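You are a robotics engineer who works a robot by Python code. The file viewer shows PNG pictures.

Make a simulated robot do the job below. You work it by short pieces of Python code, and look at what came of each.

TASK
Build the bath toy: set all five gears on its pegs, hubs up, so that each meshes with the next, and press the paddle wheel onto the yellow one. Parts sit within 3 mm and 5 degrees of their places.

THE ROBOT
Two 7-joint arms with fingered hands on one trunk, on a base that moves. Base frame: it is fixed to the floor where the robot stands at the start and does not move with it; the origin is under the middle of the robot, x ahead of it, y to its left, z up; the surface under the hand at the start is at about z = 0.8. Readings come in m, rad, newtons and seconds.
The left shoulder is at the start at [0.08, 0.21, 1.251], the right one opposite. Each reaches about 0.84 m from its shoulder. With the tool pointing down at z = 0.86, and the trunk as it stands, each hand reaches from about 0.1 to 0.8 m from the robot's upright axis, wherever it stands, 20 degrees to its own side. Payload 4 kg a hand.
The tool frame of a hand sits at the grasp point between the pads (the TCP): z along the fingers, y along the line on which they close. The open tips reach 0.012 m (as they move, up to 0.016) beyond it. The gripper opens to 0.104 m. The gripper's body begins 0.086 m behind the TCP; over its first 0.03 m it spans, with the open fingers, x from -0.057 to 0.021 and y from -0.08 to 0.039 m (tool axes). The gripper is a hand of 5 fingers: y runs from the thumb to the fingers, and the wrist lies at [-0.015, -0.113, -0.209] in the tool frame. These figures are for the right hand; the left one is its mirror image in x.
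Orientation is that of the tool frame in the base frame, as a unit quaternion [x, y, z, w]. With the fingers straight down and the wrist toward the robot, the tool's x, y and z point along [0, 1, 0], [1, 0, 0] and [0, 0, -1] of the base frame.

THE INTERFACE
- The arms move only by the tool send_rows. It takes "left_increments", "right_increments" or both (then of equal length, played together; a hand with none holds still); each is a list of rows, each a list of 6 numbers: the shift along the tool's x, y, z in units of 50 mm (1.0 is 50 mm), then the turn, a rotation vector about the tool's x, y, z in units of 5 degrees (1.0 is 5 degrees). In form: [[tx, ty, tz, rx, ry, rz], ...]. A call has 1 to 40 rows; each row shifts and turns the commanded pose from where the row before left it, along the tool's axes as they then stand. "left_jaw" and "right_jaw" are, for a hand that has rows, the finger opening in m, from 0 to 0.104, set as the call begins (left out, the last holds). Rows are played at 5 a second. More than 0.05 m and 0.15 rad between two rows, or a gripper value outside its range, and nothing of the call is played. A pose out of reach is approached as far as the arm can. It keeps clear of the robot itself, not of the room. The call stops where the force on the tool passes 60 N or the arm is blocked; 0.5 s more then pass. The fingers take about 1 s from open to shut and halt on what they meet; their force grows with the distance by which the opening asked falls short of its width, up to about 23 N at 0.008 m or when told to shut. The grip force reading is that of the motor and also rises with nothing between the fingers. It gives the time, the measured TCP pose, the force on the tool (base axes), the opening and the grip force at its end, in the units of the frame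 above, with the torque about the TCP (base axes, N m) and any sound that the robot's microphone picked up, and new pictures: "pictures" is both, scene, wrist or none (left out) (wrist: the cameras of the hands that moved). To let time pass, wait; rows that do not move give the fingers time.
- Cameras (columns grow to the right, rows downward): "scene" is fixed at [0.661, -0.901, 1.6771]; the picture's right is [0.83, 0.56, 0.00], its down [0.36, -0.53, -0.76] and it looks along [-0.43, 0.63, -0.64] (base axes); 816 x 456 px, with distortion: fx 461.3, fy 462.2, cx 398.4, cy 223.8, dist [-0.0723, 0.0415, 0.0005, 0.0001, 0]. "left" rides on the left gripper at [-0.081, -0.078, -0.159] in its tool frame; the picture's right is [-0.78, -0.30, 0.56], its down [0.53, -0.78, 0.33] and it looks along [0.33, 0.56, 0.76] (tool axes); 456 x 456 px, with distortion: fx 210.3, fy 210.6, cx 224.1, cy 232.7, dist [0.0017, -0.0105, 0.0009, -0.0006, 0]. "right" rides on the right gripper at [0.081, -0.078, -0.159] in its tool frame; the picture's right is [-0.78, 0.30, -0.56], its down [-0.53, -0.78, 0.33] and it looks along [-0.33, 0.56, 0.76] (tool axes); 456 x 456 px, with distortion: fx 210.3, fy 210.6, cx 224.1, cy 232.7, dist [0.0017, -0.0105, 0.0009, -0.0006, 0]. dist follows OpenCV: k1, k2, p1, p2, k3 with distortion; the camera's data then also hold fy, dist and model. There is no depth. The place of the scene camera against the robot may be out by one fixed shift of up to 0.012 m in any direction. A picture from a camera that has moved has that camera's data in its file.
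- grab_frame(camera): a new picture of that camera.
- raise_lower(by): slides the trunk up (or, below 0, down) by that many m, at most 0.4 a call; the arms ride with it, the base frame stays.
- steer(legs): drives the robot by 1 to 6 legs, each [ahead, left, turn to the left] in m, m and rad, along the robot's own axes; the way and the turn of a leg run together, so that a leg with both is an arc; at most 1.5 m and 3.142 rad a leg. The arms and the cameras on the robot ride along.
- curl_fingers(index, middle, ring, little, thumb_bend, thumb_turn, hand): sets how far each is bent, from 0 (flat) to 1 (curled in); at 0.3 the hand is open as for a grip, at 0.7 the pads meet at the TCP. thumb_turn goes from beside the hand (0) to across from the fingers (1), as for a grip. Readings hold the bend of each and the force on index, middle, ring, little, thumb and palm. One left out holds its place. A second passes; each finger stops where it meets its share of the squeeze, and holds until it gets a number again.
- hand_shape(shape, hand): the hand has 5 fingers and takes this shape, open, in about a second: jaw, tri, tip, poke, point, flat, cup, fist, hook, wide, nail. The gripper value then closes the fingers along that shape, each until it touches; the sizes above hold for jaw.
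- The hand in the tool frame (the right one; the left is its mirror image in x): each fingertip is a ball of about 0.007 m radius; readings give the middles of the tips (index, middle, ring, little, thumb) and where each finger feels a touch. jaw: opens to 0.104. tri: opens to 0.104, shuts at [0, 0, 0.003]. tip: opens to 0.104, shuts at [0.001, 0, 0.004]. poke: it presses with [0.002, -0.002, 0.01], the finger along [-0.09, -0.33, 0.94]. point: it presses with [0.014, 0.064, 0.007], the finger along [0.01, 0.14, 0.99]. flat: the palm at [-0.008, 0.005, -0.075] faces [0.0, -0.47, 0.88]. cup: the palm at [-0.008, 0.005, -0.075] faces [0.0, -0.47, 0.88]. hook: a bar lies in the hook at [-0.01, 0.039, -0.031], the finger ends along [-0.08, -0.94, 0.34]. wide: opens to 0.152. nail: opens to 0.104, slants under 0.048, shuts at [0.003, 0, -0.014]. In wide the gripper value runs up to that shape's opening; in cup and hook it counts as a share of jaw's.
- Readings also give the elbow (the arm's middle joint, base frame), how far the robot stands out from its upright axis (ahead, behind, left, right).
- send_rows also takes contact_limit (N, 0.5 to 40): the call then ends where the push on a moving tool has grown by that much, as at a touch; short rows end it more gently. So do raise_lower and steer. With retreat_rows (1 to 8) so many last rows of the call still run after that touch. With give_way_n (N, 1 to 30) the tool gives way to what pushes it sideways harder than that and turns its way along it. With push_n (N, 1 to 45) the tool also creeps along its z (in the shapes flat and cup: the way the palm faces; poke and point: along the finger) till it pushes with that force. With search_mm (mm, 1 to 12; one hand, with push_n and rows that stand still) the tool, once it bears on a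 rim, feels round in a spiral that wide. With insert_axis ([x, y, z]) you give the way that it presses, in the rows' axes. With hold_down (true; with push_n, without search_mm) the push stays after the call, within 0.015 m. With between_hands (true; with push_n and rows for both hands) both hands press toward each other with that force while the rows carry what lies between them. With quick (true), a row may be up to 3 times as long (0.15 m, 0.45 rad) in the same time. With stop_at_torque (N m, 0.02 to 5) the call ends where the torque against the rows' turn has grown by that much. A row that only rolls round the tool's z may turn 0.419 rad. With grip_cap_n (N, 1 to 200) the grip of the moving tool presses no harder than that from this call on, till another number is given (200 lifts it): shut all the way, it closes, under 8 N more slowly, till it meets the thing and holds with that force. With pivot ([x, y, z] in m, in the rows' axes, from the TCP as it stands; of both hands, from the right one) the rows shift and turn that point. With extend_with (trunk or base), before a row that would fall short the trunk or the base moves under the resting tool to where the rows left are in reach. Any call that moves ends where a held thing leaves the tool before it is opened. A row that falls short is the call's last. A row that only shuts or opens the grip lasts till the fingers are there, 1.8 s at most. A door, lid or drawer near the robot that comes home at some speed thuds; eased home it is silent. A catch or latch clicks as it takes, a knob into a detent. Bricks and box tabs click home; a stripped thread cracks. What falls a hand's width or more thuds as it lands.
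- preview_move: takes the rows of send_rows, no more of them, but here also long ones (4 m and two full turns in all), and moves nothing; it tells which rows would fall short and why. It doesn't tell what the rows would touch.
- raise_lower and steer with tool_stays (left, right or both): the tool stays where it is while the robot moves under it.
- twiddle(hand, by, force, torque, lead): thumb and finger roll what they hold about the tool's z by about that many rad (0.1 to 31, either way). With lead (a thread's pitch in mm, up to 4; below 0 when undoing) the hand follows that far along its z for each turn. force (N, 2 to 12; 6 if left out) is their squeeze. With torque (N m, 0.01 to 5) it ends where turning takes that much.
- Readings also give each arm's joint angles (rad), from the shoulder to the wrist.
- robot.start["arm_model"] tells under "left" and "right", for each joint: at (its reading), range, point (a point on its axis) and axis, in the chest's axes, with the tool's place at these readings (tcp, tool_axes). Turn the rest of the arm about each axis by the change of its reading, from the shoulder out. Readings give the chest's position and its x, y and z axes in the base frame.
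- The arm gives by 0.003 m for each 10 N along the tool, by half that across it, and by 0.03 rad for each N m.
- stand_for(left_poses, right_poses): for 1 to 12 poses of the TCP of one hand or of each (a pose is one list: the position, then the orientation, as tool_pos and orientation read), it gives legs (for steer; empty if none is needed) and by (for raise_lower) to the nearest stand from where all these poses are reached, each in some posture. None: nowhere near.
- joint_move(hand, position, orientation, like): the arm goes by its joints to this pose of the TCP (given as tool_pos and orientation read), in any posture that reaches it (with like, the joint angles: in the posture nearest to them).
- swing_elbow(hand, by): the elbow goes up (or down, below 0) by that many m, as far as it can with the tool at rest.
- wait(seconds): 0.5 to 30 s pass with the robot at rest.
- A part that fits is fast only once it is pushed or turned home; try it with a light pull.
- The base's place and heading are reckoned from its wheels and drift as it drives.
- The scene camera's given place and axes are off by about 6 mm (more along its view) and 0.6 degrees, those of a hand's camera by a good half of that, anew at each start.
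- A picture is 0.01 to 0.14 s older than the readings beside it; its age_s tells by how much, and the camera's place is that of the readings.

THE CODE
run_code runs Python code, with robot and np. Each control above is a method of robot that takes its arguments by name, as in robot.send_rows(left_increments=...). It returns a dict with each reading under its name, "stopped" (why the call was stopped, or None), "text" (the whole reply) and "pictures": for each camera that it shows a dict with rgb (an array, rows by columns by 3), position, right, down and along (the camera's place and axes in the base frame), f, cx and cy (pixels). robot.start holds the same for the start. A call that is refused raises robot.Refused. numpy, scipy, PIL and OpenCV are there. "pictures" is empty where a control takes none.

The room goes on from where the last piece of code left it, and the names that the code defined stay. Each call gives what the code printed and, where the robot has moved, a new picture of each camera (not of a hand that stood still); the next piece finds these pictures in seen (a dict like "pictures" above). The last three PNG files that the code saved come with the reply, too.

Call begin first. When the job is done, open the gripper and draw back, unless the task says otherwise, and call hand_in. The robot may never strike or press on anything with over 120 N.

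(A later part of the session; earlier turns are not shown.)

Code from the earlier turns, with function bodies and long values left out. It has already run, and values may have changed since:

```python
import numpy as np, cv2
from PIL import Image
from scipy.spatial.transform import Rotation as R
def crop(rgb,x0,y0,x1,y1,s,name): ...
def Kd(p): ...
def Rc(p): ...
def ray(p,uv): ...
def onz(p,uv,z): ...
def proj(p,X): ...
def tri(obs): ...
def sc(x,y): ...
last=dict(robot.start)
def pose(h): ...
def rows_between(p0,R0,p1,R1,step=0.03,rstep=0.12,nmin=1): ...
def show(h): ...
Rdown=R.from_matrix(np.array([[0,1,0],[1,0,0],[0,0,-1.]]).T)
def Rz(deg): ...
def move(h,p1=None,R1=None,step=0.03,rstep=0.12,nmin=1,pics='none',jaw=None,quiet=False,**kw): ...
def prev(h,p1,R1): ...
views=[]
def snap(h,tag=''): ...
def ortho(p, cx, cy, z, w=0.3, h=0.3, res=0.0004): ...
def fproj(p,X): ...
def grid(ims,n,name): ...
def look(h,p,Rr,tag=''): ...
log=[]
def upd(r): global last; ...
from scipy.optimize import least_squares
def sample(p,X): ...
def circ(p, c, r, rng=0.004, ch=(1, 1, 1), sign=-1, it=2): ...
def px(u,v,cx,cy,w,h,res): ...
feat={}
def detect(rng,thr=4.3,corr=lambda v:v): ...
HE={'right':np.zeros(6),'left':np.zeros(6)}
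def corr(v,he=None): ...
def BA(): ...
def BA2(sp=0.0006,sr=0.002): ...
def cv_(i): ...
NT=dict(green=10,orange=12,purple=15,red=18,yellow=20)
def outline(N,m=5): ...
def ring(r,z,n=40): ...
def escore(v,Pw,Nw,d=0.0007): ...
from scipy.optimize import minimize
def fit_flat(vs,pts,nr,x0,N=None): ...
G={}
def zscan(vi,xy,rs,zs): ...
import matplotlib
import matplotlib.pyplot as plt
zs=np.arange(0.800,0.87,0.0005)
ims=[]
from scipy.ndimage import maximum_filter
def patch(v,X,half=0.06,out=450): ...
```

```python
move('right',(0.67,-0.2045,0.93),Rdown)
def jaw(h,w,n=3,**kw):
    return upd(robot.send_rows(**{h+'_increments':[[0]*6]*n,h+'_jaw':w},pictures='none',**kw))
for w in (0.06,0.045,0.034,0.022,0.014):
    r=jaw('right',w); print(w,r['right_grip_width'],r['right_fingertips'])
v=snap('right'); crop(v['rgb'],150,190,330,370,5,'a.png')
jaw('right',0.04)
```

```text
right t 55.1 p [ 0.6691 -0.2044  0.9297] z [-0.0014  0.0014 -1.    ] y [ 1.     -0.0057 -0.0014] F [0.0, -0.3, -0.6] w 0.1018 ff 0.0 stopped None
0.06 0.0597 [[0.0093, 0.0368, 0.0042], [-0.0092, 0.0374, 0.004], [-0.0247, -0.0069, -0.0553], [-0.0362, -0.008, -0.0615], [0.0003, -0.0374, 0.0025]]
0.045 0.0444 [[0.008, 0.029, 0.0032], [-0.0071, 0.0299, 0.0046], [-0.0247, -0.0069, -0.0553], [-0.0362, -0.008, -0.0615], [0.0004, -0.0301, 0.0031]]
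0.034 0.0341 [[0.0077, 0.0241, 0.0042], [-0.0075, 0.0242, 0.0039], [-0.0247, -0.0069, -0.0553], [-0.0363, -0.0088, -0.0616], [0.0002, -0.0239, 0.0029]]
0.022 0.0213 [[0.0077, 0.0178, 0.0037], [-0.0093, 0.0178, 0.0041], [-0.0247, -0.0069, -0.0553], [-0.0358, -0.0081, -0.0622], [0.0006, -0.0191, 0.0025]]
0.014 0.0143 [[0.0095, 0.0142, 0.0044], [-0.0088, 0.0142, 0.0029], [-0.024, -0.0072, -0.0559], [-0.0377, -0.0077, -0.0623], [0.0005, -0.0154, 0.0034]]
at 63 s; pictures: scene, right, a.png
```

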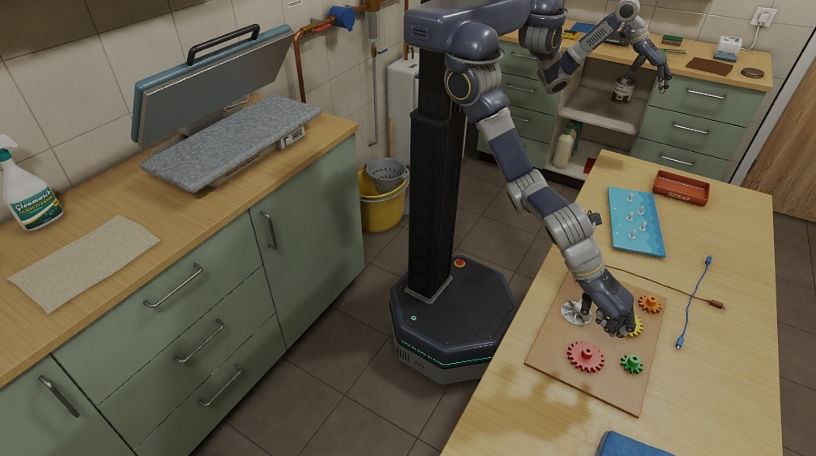

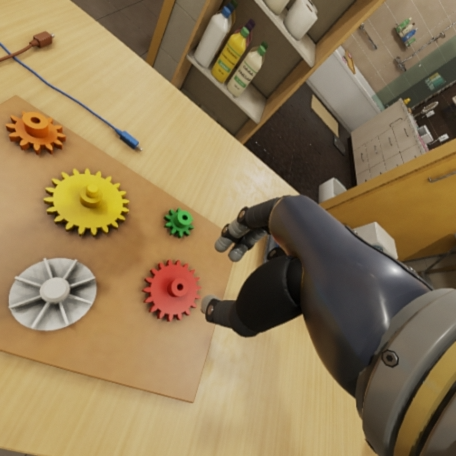

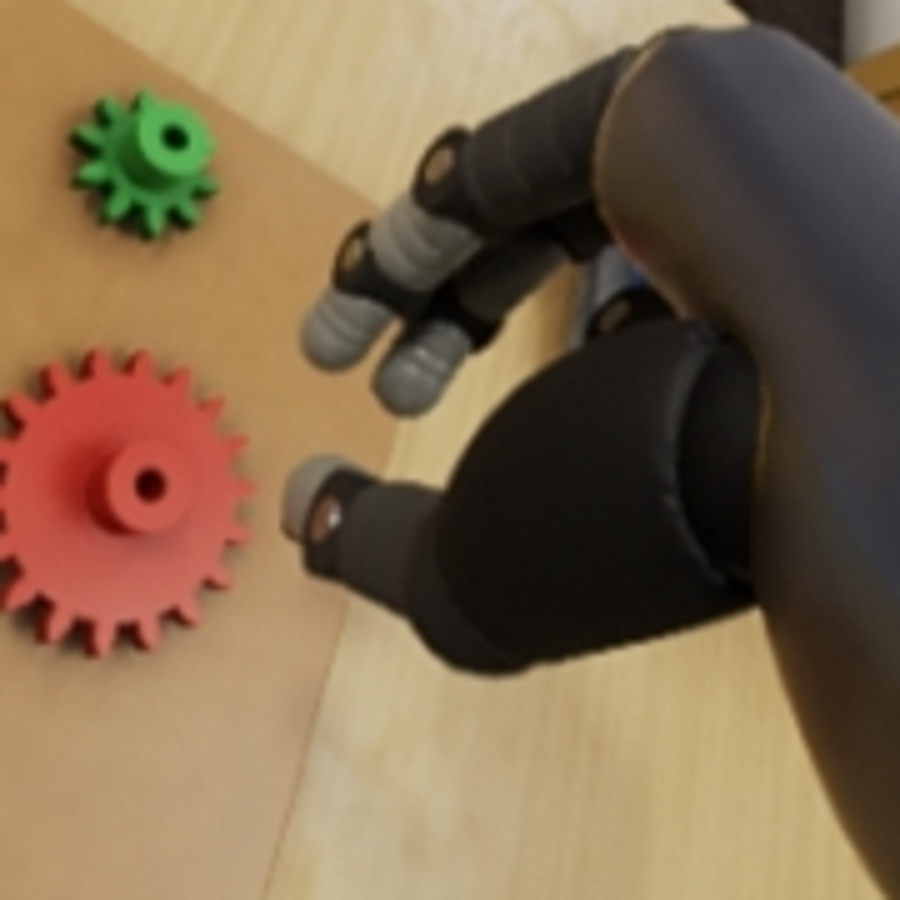

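```python
def fine(h,p,Rr,n=3,tol=0.0007,**kw):
    for k in range(n):
        p0,R0=pose(h)
        if k and np.linalg.norm(p0-p)<tol and (R0.inv()*Rr).magnitude()<0.005: break
        r=move(h,p,Rr,quiet=True,**kw)
        if r['stopped']: break
        upd(robot.wait(seconds=0.5))
    show(h)
g=G['red']/1000
fine('right',np.array([g[0]-0.0005,g[1],0.848]),Rdown)
v=snap('right','above red')
def overlay(v,X,name=None,box=(140,170,320,350),s=5,col=(0,255,255)):
    im=cv2.resize(np.asarray(v['rgb']).astype(np.uint8)[box[1]:box[3],box[0]:box[2]],None,fx=s,fy=s,interpolation=cv2.INTER_CUBIC)
    if X is not None:
        for u in (fproj(v,X)-box[:2]+0.5)*s-0.5: cv2.circle(im,(int(round(u[0])),int(round(u[1]))),1,col,-1)
    if name: Image.fromarray(im).save(name)
    return im
def gmodel(n):
    p,nr=outline(NT[n]); a,b=ring(0.011,0.016,24); c,d=ring(0.0043,0.016,24)
    if n=='yellow': c,d=ring(0.0046,0.0295,24)
    return np.r_[p,a,c],np.r_[nr,b,d]
overlay(corr(v),Rz(G['red'][3]).apply(gmodel('red')[0])+g[:3],'a.png')
```

```text
right t 66.5 p [ 0.6703 -0.2026  0.8462] z [-0.0042  0.0042 -1.    ] y [ 1.      0.0042 -0.0042] F [0.3, -0.7, 0.5] w 0.0395 ff 0.0 stopped None
at 67 s; pictures: scene, right, a.png
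```

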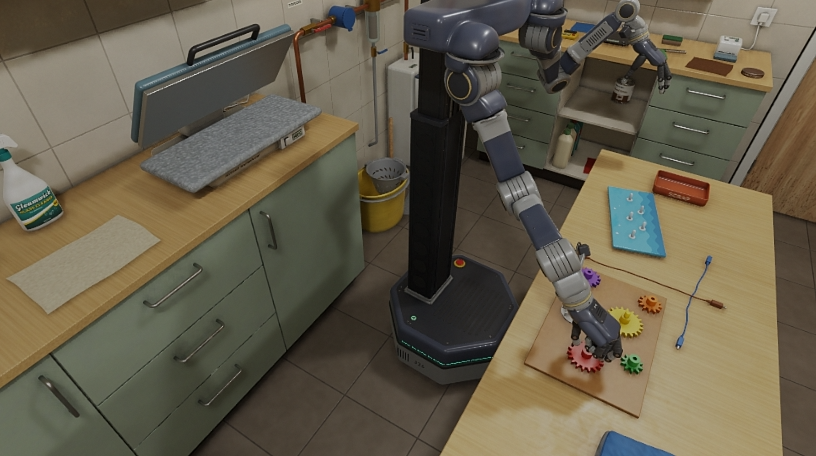

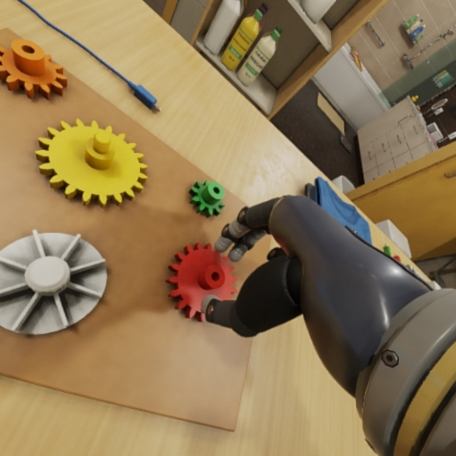

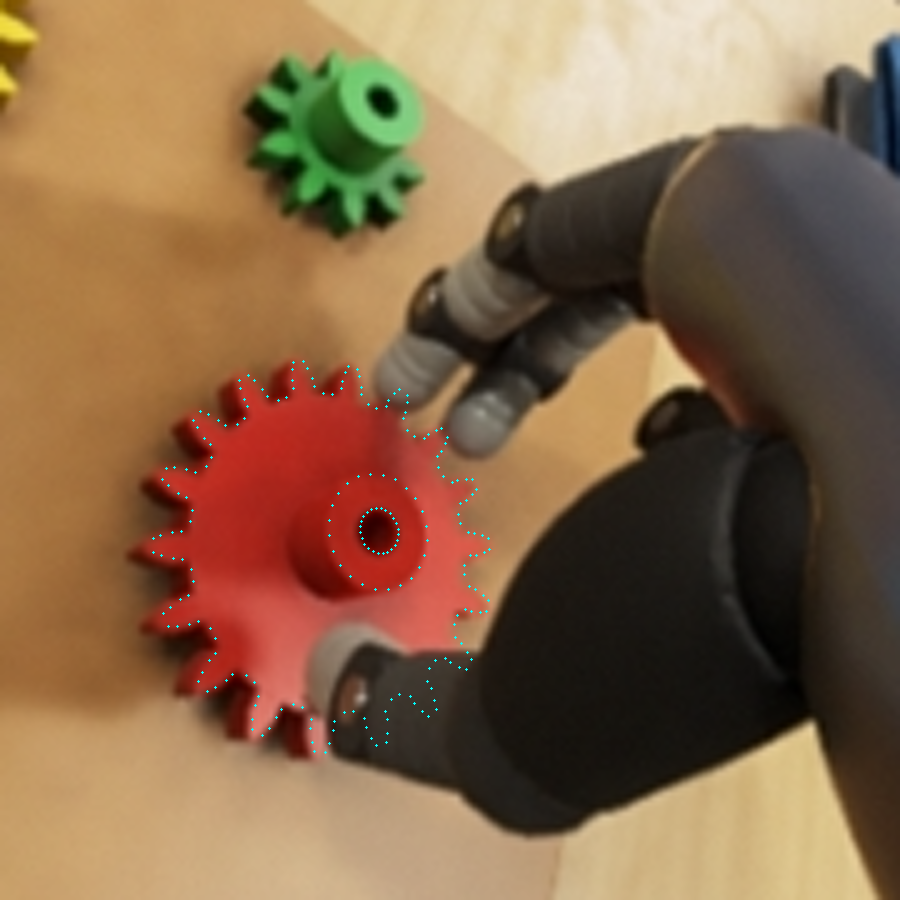

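```python
for l in log[-8:]: print(l['time'],l['right_tool_pos'],l['right_orientation'],l['robot x, y, heading'],l['chest position'],l['right_joint angles'])
```

```text
61.7 [0.6688, -0.2041, 0.9301] [0.708, 0.706, -0.001, -0.001] [0.1433, 0.238, -0.003] [0.1448, 0.2387, 1.2505] [0.152, 0.716, 0.754, 1.426, 0.016, -1.545, -0.874]
62.9 [0.6688, -0.2041, 0.9301] [0.708, 0.706, -0.001, -0.001] [0.1433, 0.238, -0.003] [0.1448, 0.2387, 1.2505] [0.152, 0.716, 0.754, 1.426, 0.016, -1.545, -0.874]
64.0 [0.6701, -0.2039, 0.8467] [0.708, 0.706, 0.0, -0.002] [0.1433, 0.2379, -0.003] [0.1442, 0.2393, 1.2504] [0.141, 0.607, 0.806, 1.274, 0.086, -1.316, -0.944]
64.5 [0.6702, -0.2039, 0.8472] [0.708, 0.706, -0.001, -0.001] [0.1433, 0.238, -0.003] [0.1442, 0.2394, 1.2504] [0.141, 0.609, 0.805, 1.276, 0.086, -1.316, -0.942]
65.1 [0.6692, -0.2073, 0.8495] [0.706, 0.708, 0.0, 0.004] [0.1433, 0.238, -0.003] [0.1441, 0.2394, 1.2504] [0.145, 0.606, 0.806, 1.281, 0.096, -1.319, -0.956]
65.6 [0.6693, -0.2072, 0.8495] [0.706, 0.708, 0.0, 0.004] [0.1433, 0.238, -0.003] [0.1442, 0.2394, 1.2504] [0.145, 0.606, 0.806, 1.281, 0.094, -1.319, -0.956]
66.0 [0.6704, -0.2025, 0.8461] [0.706, 0.709, 0.0, -0.003] [0.1433, 0.238, -0.003] [0.1442, 0.2395, 1.2504] [0.141, 0.607, 0.805, 1.276, 0.093, -1.321, -0.948]
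66.5 [0.6703, -0.2026, 0.8462] [0.706, 0.709, 0.0, -0.003] [0.1433, 0.238, -0.003] [0.1442, 0.2394, 1.2504] [0.141, 0.607, 0.805, 1.276, 0.093, -1.321, -0.948]
at 67 s; pictures: none, as the robot has not moved
```

```python
def rel(h,d,rot=(0,0,0),n=1,tail=0,**kw):
    p0,R0=pose(h); rows=rows_between(p0,R0,p0+np.array(d,float),R.from_rotvec(np.radians(rot))*R0,0.03,0.12,n)+[[0]*6]*tail
    return upd(robot.send_rows(**{h+'_increments':rows},pictures='none',**kw))
def pe(h='right',Rr=Rdown):
    p,q=pose(h); return np.r_[p*1000,(q*Rr.inv()).as_rotvec()*1000].round(1)
print(pe())
for d in [(0,0,0),(0,0,0),(0,-0.0005,0),(0,-0.0005,0),(0,-0.0005,0),(0,-0.0005,0),(0,0.0005,0),(0,0.0005,0),(0,0,0.002),(0,0,0.002),(0,0,-0.002),(0,0,-0.002)]:
    rel('right',d); print(d,pe(),last['time'])
```

```text
[ 670.3 -202.6  846.2    4.2    4.2    4.2]
(0, 0, 0) [ 670.4 -202.7  846.2    4.2    4.2    4.2] 66.8
(0, 0, 0) [ 670.4 -202.7  846.2    4.2    4.2    4.2] 67.1
(0, -0.0005, 0) [ 670.4 -202.8  846.6    4.2    4.2    4.2] 67.6
(0, -0.0005, 0) [ 668.9 -204.1  846.3    4.2    4.2    4.2] 67.9
(0, -0.0005, 0) [ 669.  -203.5  846.7    4.2    4.2    4.2] 68.3
(0, -0.0005, 0) [ 669.3 -205.2  847.7    4.2    4.2    4.2] 68.8
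(0, 0.0005, 0) [ 669.3 -205.2  847.8    4.2    4.2    4.2] 69.1
(0, 0.0005, 0) [ 669.1 -204.6  847.5    4.2    4.2    4.2] 69.5
(0, 0, 0.002) [ 669.3 -206.   848.7    4.2    4.2    4.2] 70.0
(0, 0, 0.002) [ 669.  -205.2  850.8    4.2    4.2    4.2] 70.5
(0, 0, -0.002) [ 669.7 -203.7  848.8    4.2    4.2    4.2] 71.3
(0, 0, -0.002) [ 669.3 -204.6  847.3    4.2    4.2    4.2] 71.8
at 72 s; pictures: scene
```

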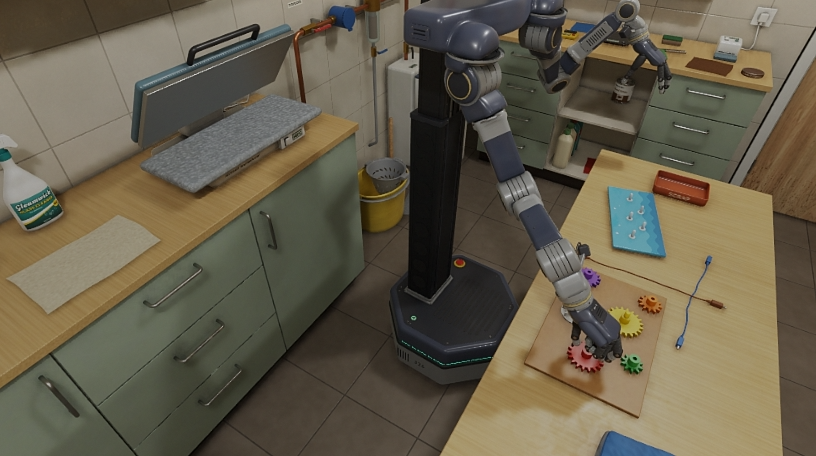

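```python
est={}
def filt(h,p=None,Rr=None,gain=0.35):
    pm,Rm=pose(h)
    if p is None or np.linalg.norm(pm-p)>0.005: est[h]=(pm,Rm); return
    est[h]=(p+gain*(pm-p), Rr*R.from_rotvec(gain*(Rr.inv()*Rm).as_rotvec()))
def go(h,p1=None,R1=None,step=0.025,rstep=0.1,nmin=1,tail=0,jaw=None,quiet=False,**kw):
    if h not in est: filt(h)
    p0,R0=est[h]
    p1=p0 if p1 is None else np.array(p1,float); R1=R0 if R1 is None else R1
    rows=rows_between(p0,R0,p1,R1,step,rstep,nmin)+[[0]*6]*tail
    while rows:
        a={h+'_increments':rows[:40]};rows=rows[40:]
        if jaw is not None:a[h+'_jaw']=jaw
        r=upd(robot.send_rows(pictures='none',**a,**kw))
        if r['stopped']:break
    if r['stopped'] or 'push_n' in kw: filt(h)
    else: filt(h,p1,R1,0.5 if np.linalg.norm(p1-p0)>0.1 else 0.25)
    if not quiet or r['stopped']: show(h)
    return r
def by(h,d,yaw=0,**kw):
    p0,R0=est[h]; return go(h,p0+np.array(d,float),Rz(yaw)*R0,**kw)
est['right']=(np.array([0.6693,-0.2046,0.8473]),R.from_rotvec([0.001,0.001,0.001])*Rdown)
r=go('right',(0.6693,-0.2045,0.824),Rdown,step=0.002,contact_limit=3)
print(r['text'])
```

```text
right t 74.7 p [ 0.6698 -0.2049  0.8297] z [-0.0042  0.0042 -1.    ] y [ 1.      0.0042 -0.0042] F [-0.2, -0.7, 0.5] w 0.0408 ff 0.1 stopped stopped in row 12 (right hand): the force on the tool changed by as much as was asked; the commanded pose now lies on the row's line, as far along as the tool got
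time: 74.7
left_tool_pos: [0.517, 0.6782, 1.0806]
left_orientation: [0.709, 0.705, -0.001, 0.0]
left_ft_force: [-0.1, -0.3, 0.6]
left_ft_torque: [0.0, 0.04, -0.03]
left_grip_width: 0.1039
left_finger_force: 0.0
left_shape: jaw
left_bend: [0.3, 0.3, 0.3, 0.3, 0.3, 0.97]
left_finger forces: [0.1, 0.1, 0.1, 0.0, 0.0, 0.1]
left_fingertips: [[-0.0058, 0.0587, 0.0032], [0.0112, 0.0586, 0.0034], [0.0283, 0.0595, -0.0004], [0.0433, 0.0567, -0.019], [-0.0001, -0.0586, 0.0023]]
left_joint angles: [1.496, 0.873, -0.672, 1.941, 1.047, -1.85, -0.155]
left_elbow: [0.2277, 0.6694, 1.047]
right_tool_pos: [0.6698, -0.2049, 0.8297]
right_orientation: [0.706, 0.709, 0.0, -0.003]
right_ft_force: [-0.2, -0.7, 0.5]
right_ft_torque: [0.02, 0.02, 0.02]
right_grip_width: 0.0408
right_finger_force: 0.1
right_shape: tri
right_bend: [0.55, 0.55, 0.95, 0.96, 0.54, 1.0]
right_finger forces: [0.0, 0.0, 0.0, 0.0, 1.0, 0.1]
right_fingertips: [[0.0085, 0.0271, 0.0045], [-0.0092, 0.0269, 0.003], [-0.024, -0.0072, -0.0559], [-0.0377, -0.0077, -0.0623], [-0.0001, -0.0275, 0.0027]]
right_touch: [-, -, -, -, [0.0031, -0.0319, 0.0122]]
right_joint angles: [0.15, 0.593, 0.803, 1.237, 0.106, -1.278, -0.963]
right_elbow: [0.3803, 0.0143, 0.992]
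right joints allow a turn about the tool's z of: [2.618, -1.396]
trunk travel left (down, up): [-0.626, 0.214]
robot x, y, heading: [0.1433, 0.2379, -0.003]
stands out: [0.593, 0.27, 0.505, 0.506]
chest position: [0.1441, 0.2394, 1.2504]
chest axes: [[1.0, -0.0047, -0.002], [0.0047, 1.0, -0.0005], [0.002, 0.0005, 1.0]]
stopped in row 12 (right hand): the force on the tool changed by as much as was asked; the commanded pose now lies on the row's line, as far along as the tool got
at 75 s; pictures: scene, right
```

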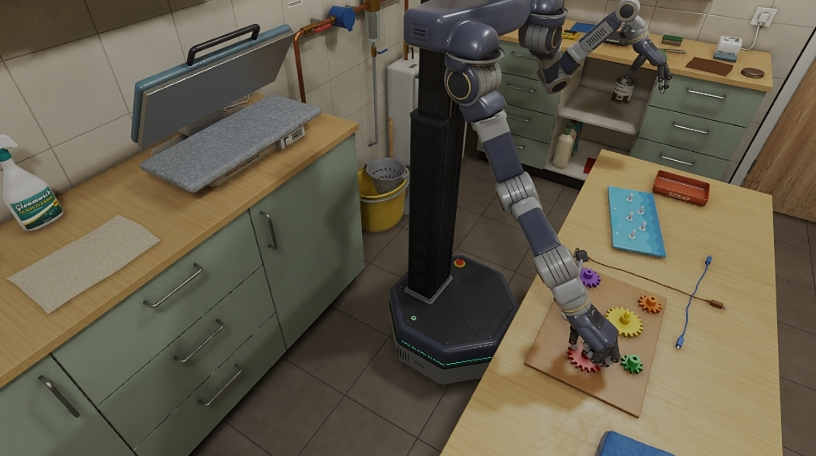

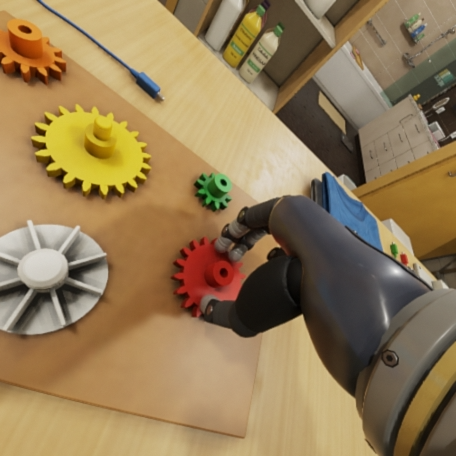

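```python
by('right',(0,0,0.0015))
r=jaw('right',0.0,n=5,grip_cap_n=14)
def fing(h='right'):
    print('w',last[h+'_grip_width'],'ff',last[h+'_finger_force'],last[h+'_finger forces'],'tips',[last[h+'_fingertips'][i] for i in(0,1,4)],'touch',last.get(h+'_touch'),'F',last[h+'_ft_force'])
fing()
v0=snap('right','red grasped')
by('right',(0,0,0.04),step=0.008,tail=2); fing()
v=snap('right','red lifted')
grid([overlay(v0,None,s=4),overlay(v,None,s=4)],2,'a.png')
```

```text
right t 74.9 p [ 0.6696 -0.2048  0.8298] z [-0.0057  0.0056 -1.    ] y [ 1.      0.0043 -0.0056] F [0.3, -0.1, -0.2] w 0.0408 ff 0.1 stopped None
w 0.0144 ff 14.0 [7.7, 5.1, 0.1, 0.1, 12.3, 0.1] tips [[0.0089, 0.014, 0.0042], [-0.0094, 0.0124, 0.0033], [0.0007, -0.0133, 0.0031]] touch [[0.0071, 0.0105, 0.003], [-0.0073, 0.0085, 0.0036], None, None, [0.0016, -0.0093, 0.0036]] F [0.4, 1.0, -0.2]
right t 79.2 p [ 0.6694 -0.2043  0.8732] z [-0.0042  0.0042 -1.    ] y [ 1.      0.0042 -0.0042] F [-0.5, 0.6, -0.3] w 0.0144 ff 14.0 stopped None
w 0.0144 ff 14.0 [7.4, 5.5, 0.0, 0.1, 12.3, 0.0] tips [[0.0089, 0.014, 0.0042], [-0.0094, 0.0124, 0.0033], [0.0007, -0.0133, 0.0031]] touch [[0.0068, 0.01, 0.003], [-0.007, 0.0088, 0.003], None, None, [0.0007, -0.0083, 0.0025]] F [-0.5, 0.6, -0.3]
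at 79 s; pictures: scene, right, a.png
```

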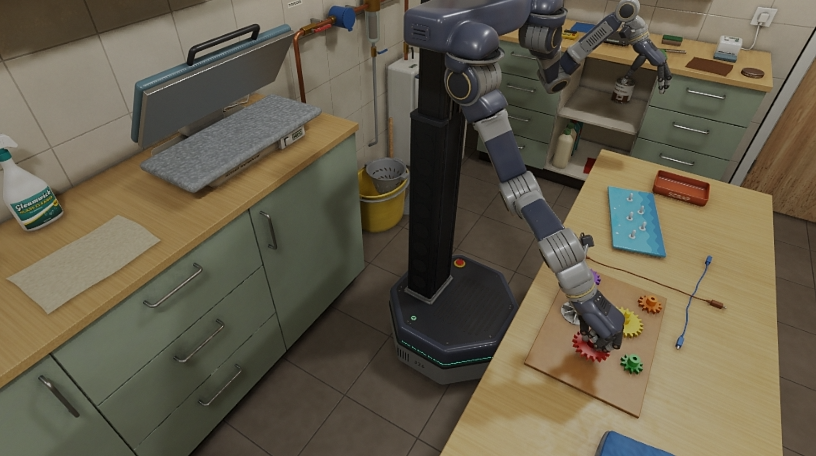

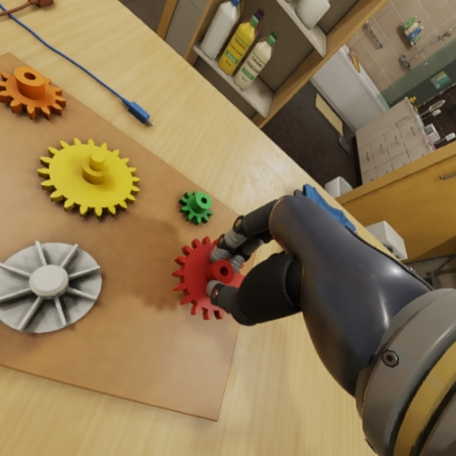

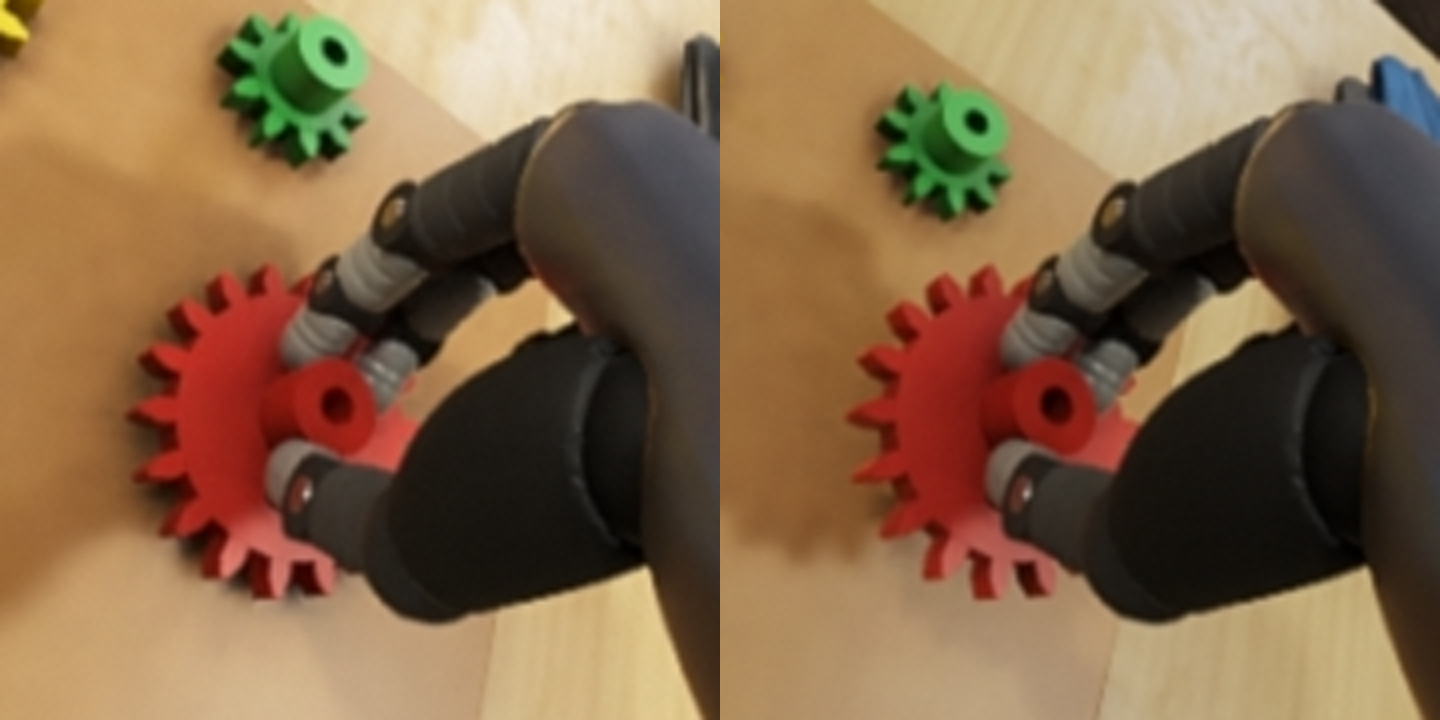

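```python
rv=[v for v in views if v['hand']=='right']
tc=np.mean([v['R'].inv().apply(v['position']-v['tcp']) for v in rv],0)
Mc=R.from_matrix([v['R'].inv().as_matrix()@Rc(v) for v in rv]).mean()
print(tc,Mc.as_matrix().T)
def vtool(v):
    w=dict(v); w['position']=tc; w['right'],w['down'],w['along']=Mc.as_matrix().T
    return corr(w)
HUE=dict(red=(0,12),green=(62,25),purple=(138,20),orange=(13,7),yellow=(26,7))
def handmask(v):
    hsv=cv2.cvtColor(np.asarray(v['rgb']).astype(np.uint8),cv2.COLOR_RGB2HSV).astype(int)
    m=((hsv[...,1]<75)&(hsv[...,2]<190))|(hsv[...,2]<50)
    m[:, :195]=False; m[:190]=False
    m=cv2.morphologyEx(m.astype(np.uint8),cv2.MORPH_OPEN,np.ones((4,4),np.uint8))
    m=cv2.morphologyEx(m,cv2.MORPH_CLOSE,np.ones((5,5),np.uint8))
    return cv2.dilate(m,np.ones((5,5),np.uint8))>0
def unmasked(v,X,m):
    uv=np.round(fproj(v,X)).astype(int); ok=(uv>2).all(1)&(uv<453).all(1); uv=np.clip(uv,0,455)
    return ok&~m[uv[:,1],uv[:,0]]
def fit6(v,pts,nr,p0,R0,N=None,sig=(0.003,0.003,0.002,0.05,0.05,0.3),w=None,mask=True,rng=0.002):
    # pose of a model in the frame of view v; z of the model is up
    m=handmask(v) if mask else np.zeros((456,456),bool)
    def T(x): return p0+x[:3], R0*R.from_rotvec(x[3:])
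    ok=unmasked(v,R0.apply(pts)+p0,m); P_,N_=pts[ok],nr[ok]; W=np.ones(len(P_)) if w is None else w[ok]
    def s(x,d=0.0006):
        p,Q=T(x); return np.sum(W*escore(v,Q.apply(P_)+p,Q.apply(N_),d))/W.sum()-0.02*np.sum((x/np.array(sig))**2)
    best=max(((s(x,0.0009),x) for dx in np.arange(-rng,rng+1e-6,0.001) for dy in np.arange(-rng,rng+1e-6,0.001) for ph in (np.linspace(-.5,.5,14,endpoint=False)*2*np.pi/N if N else [0]) for x in [np.array([dx,dy,0,0,0,ph])]),key=lambda t:t[0])[1]
    sc6=np.array([0.001]*3+[0.025]*3)
    for k in range(2):
        o=minimize(lambda y:-s(y*sc6),best/sc6,method='Nelder-Mead',options=dict(initial_simplex=np.vstack([best/sc6,best/sc6+0.6*np.eye(6)]),xatol=0.02,fatol=1e-4,maxfev=900)); best=o.x*sc6
    p,Q=T(best); return p,Q,-o.fun,Q.apply(P_)+p
Rflip=Rdown.inv()
def inhand(v,n,init=None):
    vt=vtool(v); pts,nr=gmodel(n)
    p0,R0=(np.array([0,0.002,0.0125]),Rflip) if init is None else init
    p,Q,s,X=fit6(vt,pts,nr,p0,R0,NT[n])
    print(n,'in tool',p*1000,'axis',Q.apply([0,0,1]),'phase',np.degrees((Rflip.inv()*Q).as_rotvec()[2]).round(1),'score',round(s,2))
    return p,Q,overlay(vt,X,s=4)
a=inhand(v0,'red'); b=inhand(v,'red')
go('right',(0.67,-0.2,0.90),quiet=True)
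go('right',(0.657,0.262,0.90),Rdown,quiet=True)
go('right',(0.657,0.262,0.872),Rdown,tail=3)
v=snap('right','red above'); c=inhand(v,'red')
grid([a[2],b[2],c[2]],2,'a.png')
```

```text
[ 0.081  -0.0777 -0.1588] [[-0.776   0.2955 -0.5572]
 [-0.5347 -0.7768  0.3327]
 [-0.3345  0.5561  0.7608]]
red in tool [-0.4882  2.4133 11.8231] axis [ 0.0162  0.0008 -0.9999] phase -5.8 score 7.58
red in tool [-0.6622  2.5076 12.1803] axis [ 0.0209  0.0109 -0.9997] phase -5.5 score 6.78
right t 86.2 p [0.6566 0.263  0.8732] z [ 0.0014  0.0014 -1.    ] y [1.     0.0028 0.0014] F [0.2, -0.1, -0.3] w 0.0145 ff 13.9 stopped None
red in tool [-0.4719  2.2778 11.9789] axis [ 0.0103  0.0172 -0.9998] phase -4.1 score 7.95
at 86 s; pictures: scene, right, a.png
```

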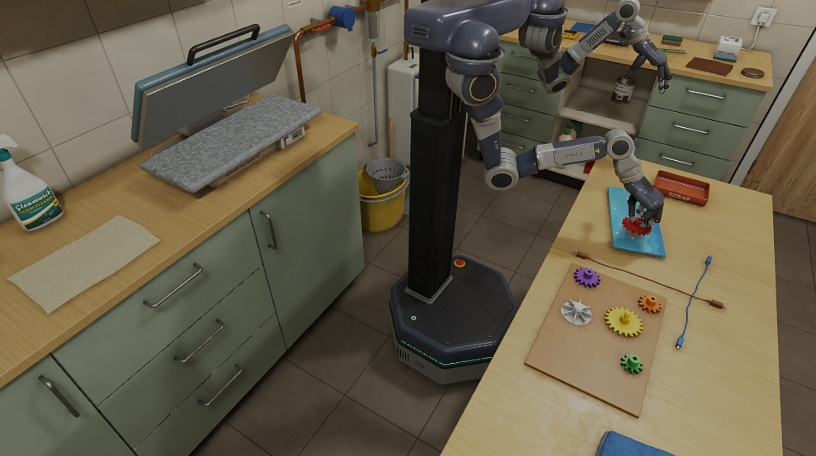

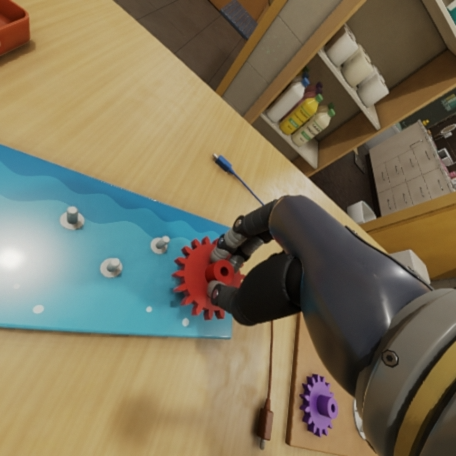

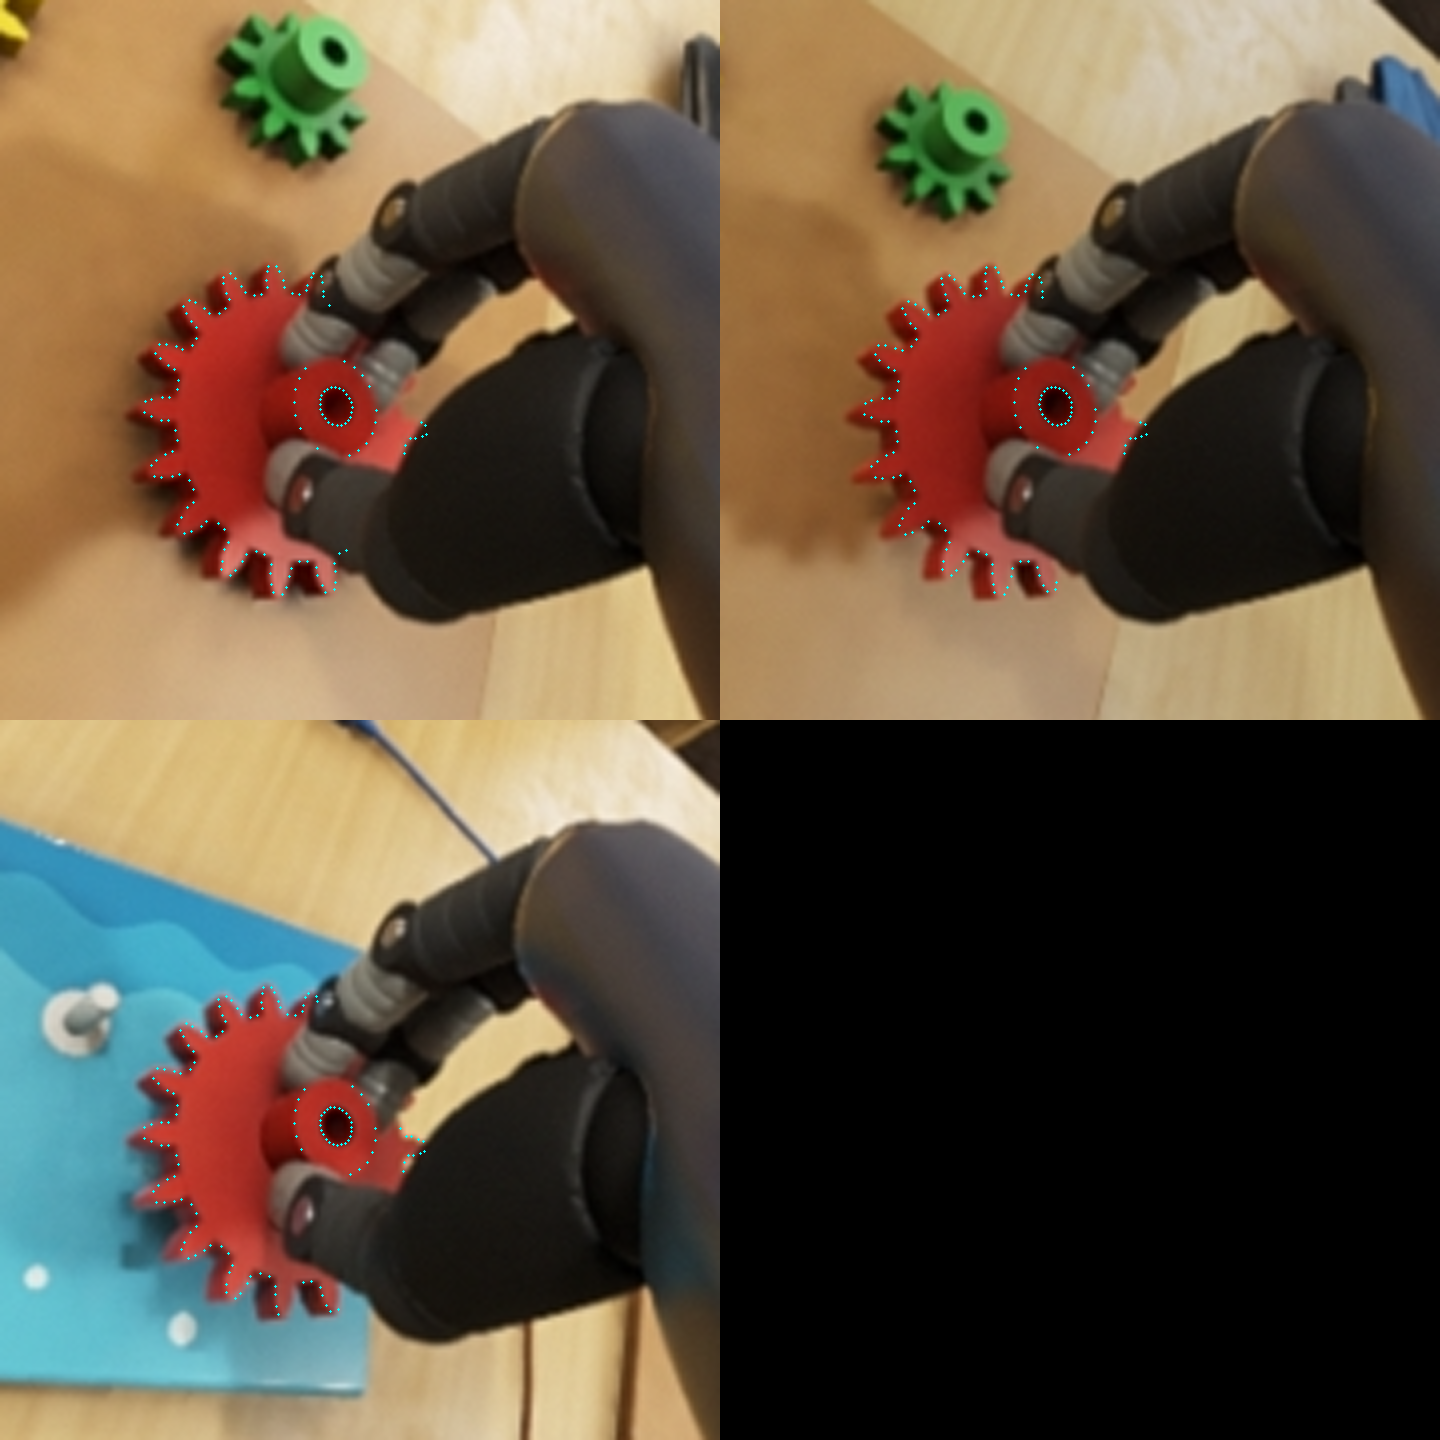

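```python
for n in feat:
    if n[0]=='P': feat[n]['r']=0.009
feat['d1']['r']=0.0039; feat['d2']['r']=0.0029
def viewat(v,p,Q):
    vt=vtool(v); w=dict(vt); w['position']=p+Q.apply(vt['position']); w['right'],w['down'],w['along']=(Q.as_matrix()@Rc(vt)).T
    return w
def locate(v,names,rng=0.004,sxy=0.003,verbose=True,thr=4.0):
    p0,R0=v['tcp'],v['R']; w=viewat(v,p0,R0); obs=[]
    for n in names:
        f=feat[n]; c,s,ok=circ(w,f['X'],f['r'],rng,f['ch'],f['sign'])
        if ok and s>thr: obs.append((n,fproj(w,c)[0]))
    def res(x):
        w=viewat(v,p0+x[:3],R.from_rotvec(x[3:])*R0)
        return np.r_[np.concatenate([fproj(w,feat[n]['X'])[0]-uv for n,uv in obs])/0.2,x/np.array([sxy,sxy,0.0008,0.003,0.003,0.01])]
    o=least_squares(res,np.zeros(6),x_scale=0.001,loss='soft_l1'); x=o.x
    if verbose: print('locate: corr',(x*1000).round(1),{n:(np.linalg.norm(o.fun[2*k:2*k+2])*0.2).round(2).item() for k,(n,_) in enumerate(obs)})
    return p0+x[:3],R.from_rotvec(x[3:])*R0
def offs(pt,Qt,pg,Qg,peg,thick=0.008):
    bot=pt+Qt.apply(pg+Qg.apply([0,0,-thick])); d=feat[peg]['X']-bot
    print('peg - hole (mm)',(d[:2]*1000).round(2),'bottom z',bot[2].round(4),'axis',(Qt*Qg).apply([0,0,1]))
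    return d
pt,Qt=locate(v,['P2','P3','P4','d1','d2','d3'])
pg,Qg=np.array([-0.0005,0.0024,0.012]),b[1]
d=offs(pt,Qt,pg,Qg,'P1')
by('right',(d[0],d[1],0.844-(0.8185-d[2])),step=0.004,tail=3)
v=snap('right'); pt,Qt=locate(v,['P2','P3','P4','d1','d2','d3']); d=offs(pt,Qt,pg,Qg,'P1')
```

```text
locate: corr [ 1.4 -0.5 -0.2 -0.3 -0.1 -1.1] {'P2': 0.1, 'P3': 0.01, 'P4': 0.17, 'd1': 0.14, 'd2': 0.06, 'd3': 0.17}
peg - hole (mm) [-1.24  0.1 ] bottom z 0.853 axis [0.0093 0.0197 0.9998]
right t 87.5 p [0.6567 0.2622 0.8644] z [ 0.0014  0.0014 -1.    ] y [1.     0.0028 0.0014] F [0.4, -0.1, -0.1] w 0.0145 ff 13.8 stopped None
locate: corr [ 0.6  0.4 -0.2 -0.4 -0.3 -1.4] {'P2': 0.15, 'P3': 0.07, 'P4': 0.18, 'd1': 0.09, 'd2': 0.1, 'd3': 0.12}
peg - hole (mm) [-0.58 -0.01] bottom z 0.8442 axis [0.0091 0.0199 0.9998]
at 88 s; pictures: scene, right
```

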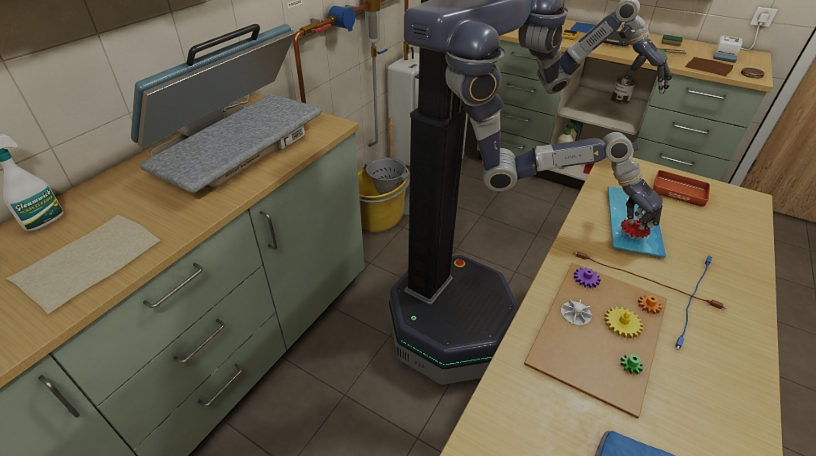

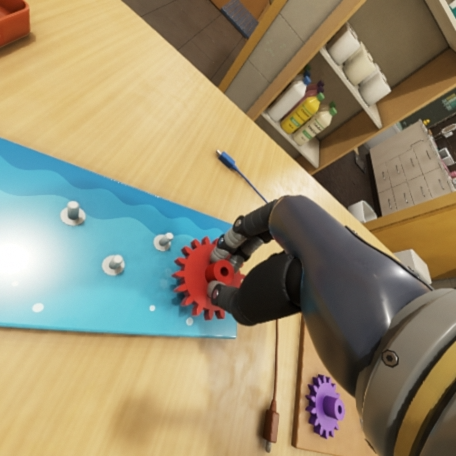

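```python
by('right',(d[0],d[1],0),tail=1,quiet=True)
r=by('right',(0,0,-0.028),step=0.0015,contact_limit=4); fing()
v=snap('right'); c=inhand(v,'red'); pt,Qt=locate(v,['P2','P3','P4','d1','d2','d3']); d=offs(pt,Qt,c[0],c[1],'P1')
Image.fromarray(c[2]).save('a.png')
```

```text
right t 92.5 p [0.6544 0.2619 0.838 ] z [ 0.0014  0.0014 -1.    ] y [1.     0.0028 0.0014] F [1.1, -0.3, -0.5] w 0.0145 ff 13.9 stopped stopped in row 19 (right hand): the force on the tool changed by as much as was asked; the commanded pose now lies on the row's line, as far along as the tool got
w 0.0145 ff 13.9 [8.0, 5.9, 0.1, 0.0, 11.8, 0.0] tips [[0.0089, 0.014, 0.0042], [-0.0094, 0.0124, 0.0033], [-0.0001, -0.0142, 0.0032]] touch [[0.0067, 0.0094, 0.0044], [-0.0076, 0.0091, 0.0034], None, None, [0.0003, -0.0094, 0.0028]] F [1.1, -0.3, -0.5]
red in tool [-0.9845  2.2833 12.0787] axis [ 0.0196 -0.0001 -0.9998] phase -5.3 score 7.49
locate: corr [ 2.9  0.3  0.6  0.4 -0.1  2.3] {'P2': 0.1, 'P3': 0.34, 'P4': 0.11, 'd1': 0.25, 'd2': 0.02, 'd3': 0.08}
peg - hole (mm) [-0.61  0.81] bottom z 0.8185 axis [-0.0017  0.0178  0.9998]
at 93 s; pictures: scene, right, a.png
```

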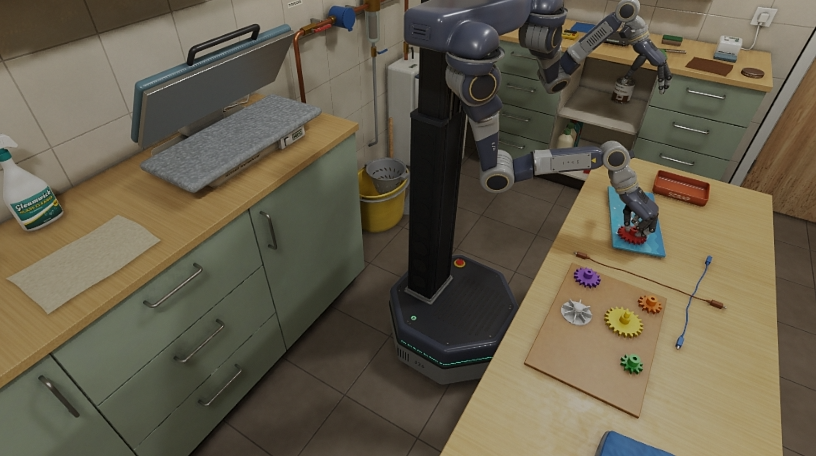

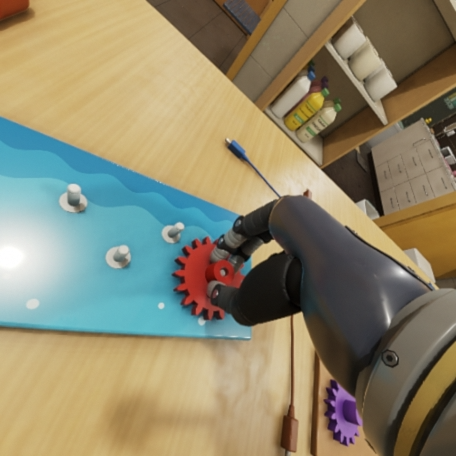

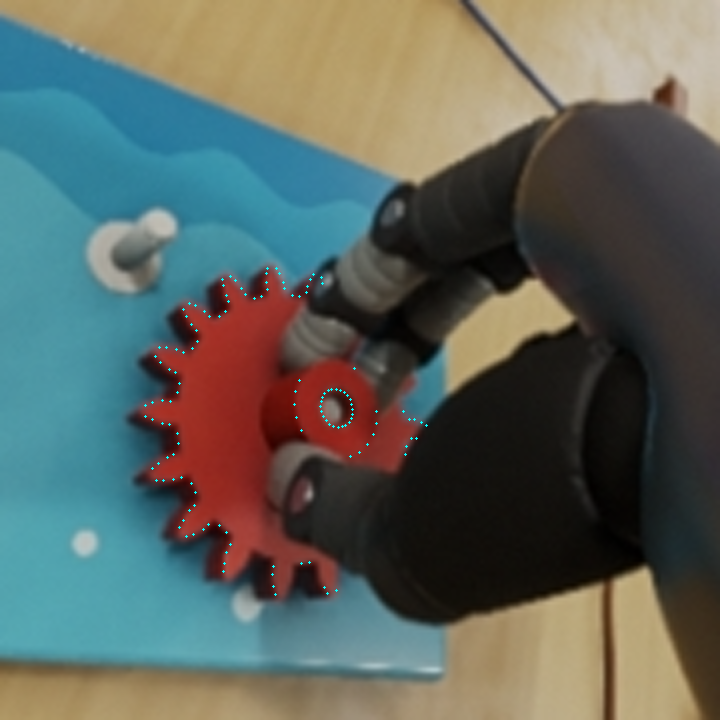

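```python
jaw('right',0.036,n=4); fing()
by('right',(0,0,0.04),step=0.008,quiet=True)
go('right',(0.69,0.23,0.90),Rdown,tail=3)
v=snap('right','after red'); pt,Qt=locate(v,['P2','P3','P4','d1','d2','d3'])
B={}
def onboard(w,n,peg):
    pts,nr=gmodel(n)
    p,Q,s,X=fit6(w,pts,nr,feat[peg]['X']*[1,1,0]+[0,0,0.8265],R.identity(),NT[n],sig=(0.002,0.002,0.002,0.03,0.03,1),rng=0.001)
    ph=np.degrees(Q.as_rotvec()[2]); B[n]=ph
    print(n,'off peg',((p-feat[peg]['X'])*1000).round(1),'axis',Q.apply([0,0,1]),'phase',ph.round(1),'score',round(s,2)); return X
w=viewat(v,pt,Qt); X=onboard(w,'red','P1'); overlay(w,X,'a.png',box=(0,180,260,420),s=4)
```

```text
w 0.0368 ff 0.2 [0.1, 0.1, 0.0, 0.0, 0.4, 0.1] tips [[0.0086, 0.0255, 0.0034], [-0.0081, 0.0249, 0.0041], [-0.0004, -0.0268, 0.0032]] touch [None, None, None, None, [0.0039, -0.0301, 0.0117]] F [-0.4, -1.0, 1.1]
right t 97.1 p [0.6911 0.2306 0.9001] z [ 0.0014  0.0014 -1.    ] y [ 1.     -0.0057  0.0014] F [-0.5, -0.4, 1.0] w 0.0363 ff 0.1 stopped None
locate: corr [ 2.   0.8  0.4  0.2  0.4 10.2] {'P2': 0.34, 'P3': 0.18, 'd1': 0.6, 'd2': 0.29}
red off peg [0.3 0.2 7.6] axis [ 0.0011 -0.0086  1.    ] phase -4.2 score 7.93
at 97 s; pictures: scene, right, a.png
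```

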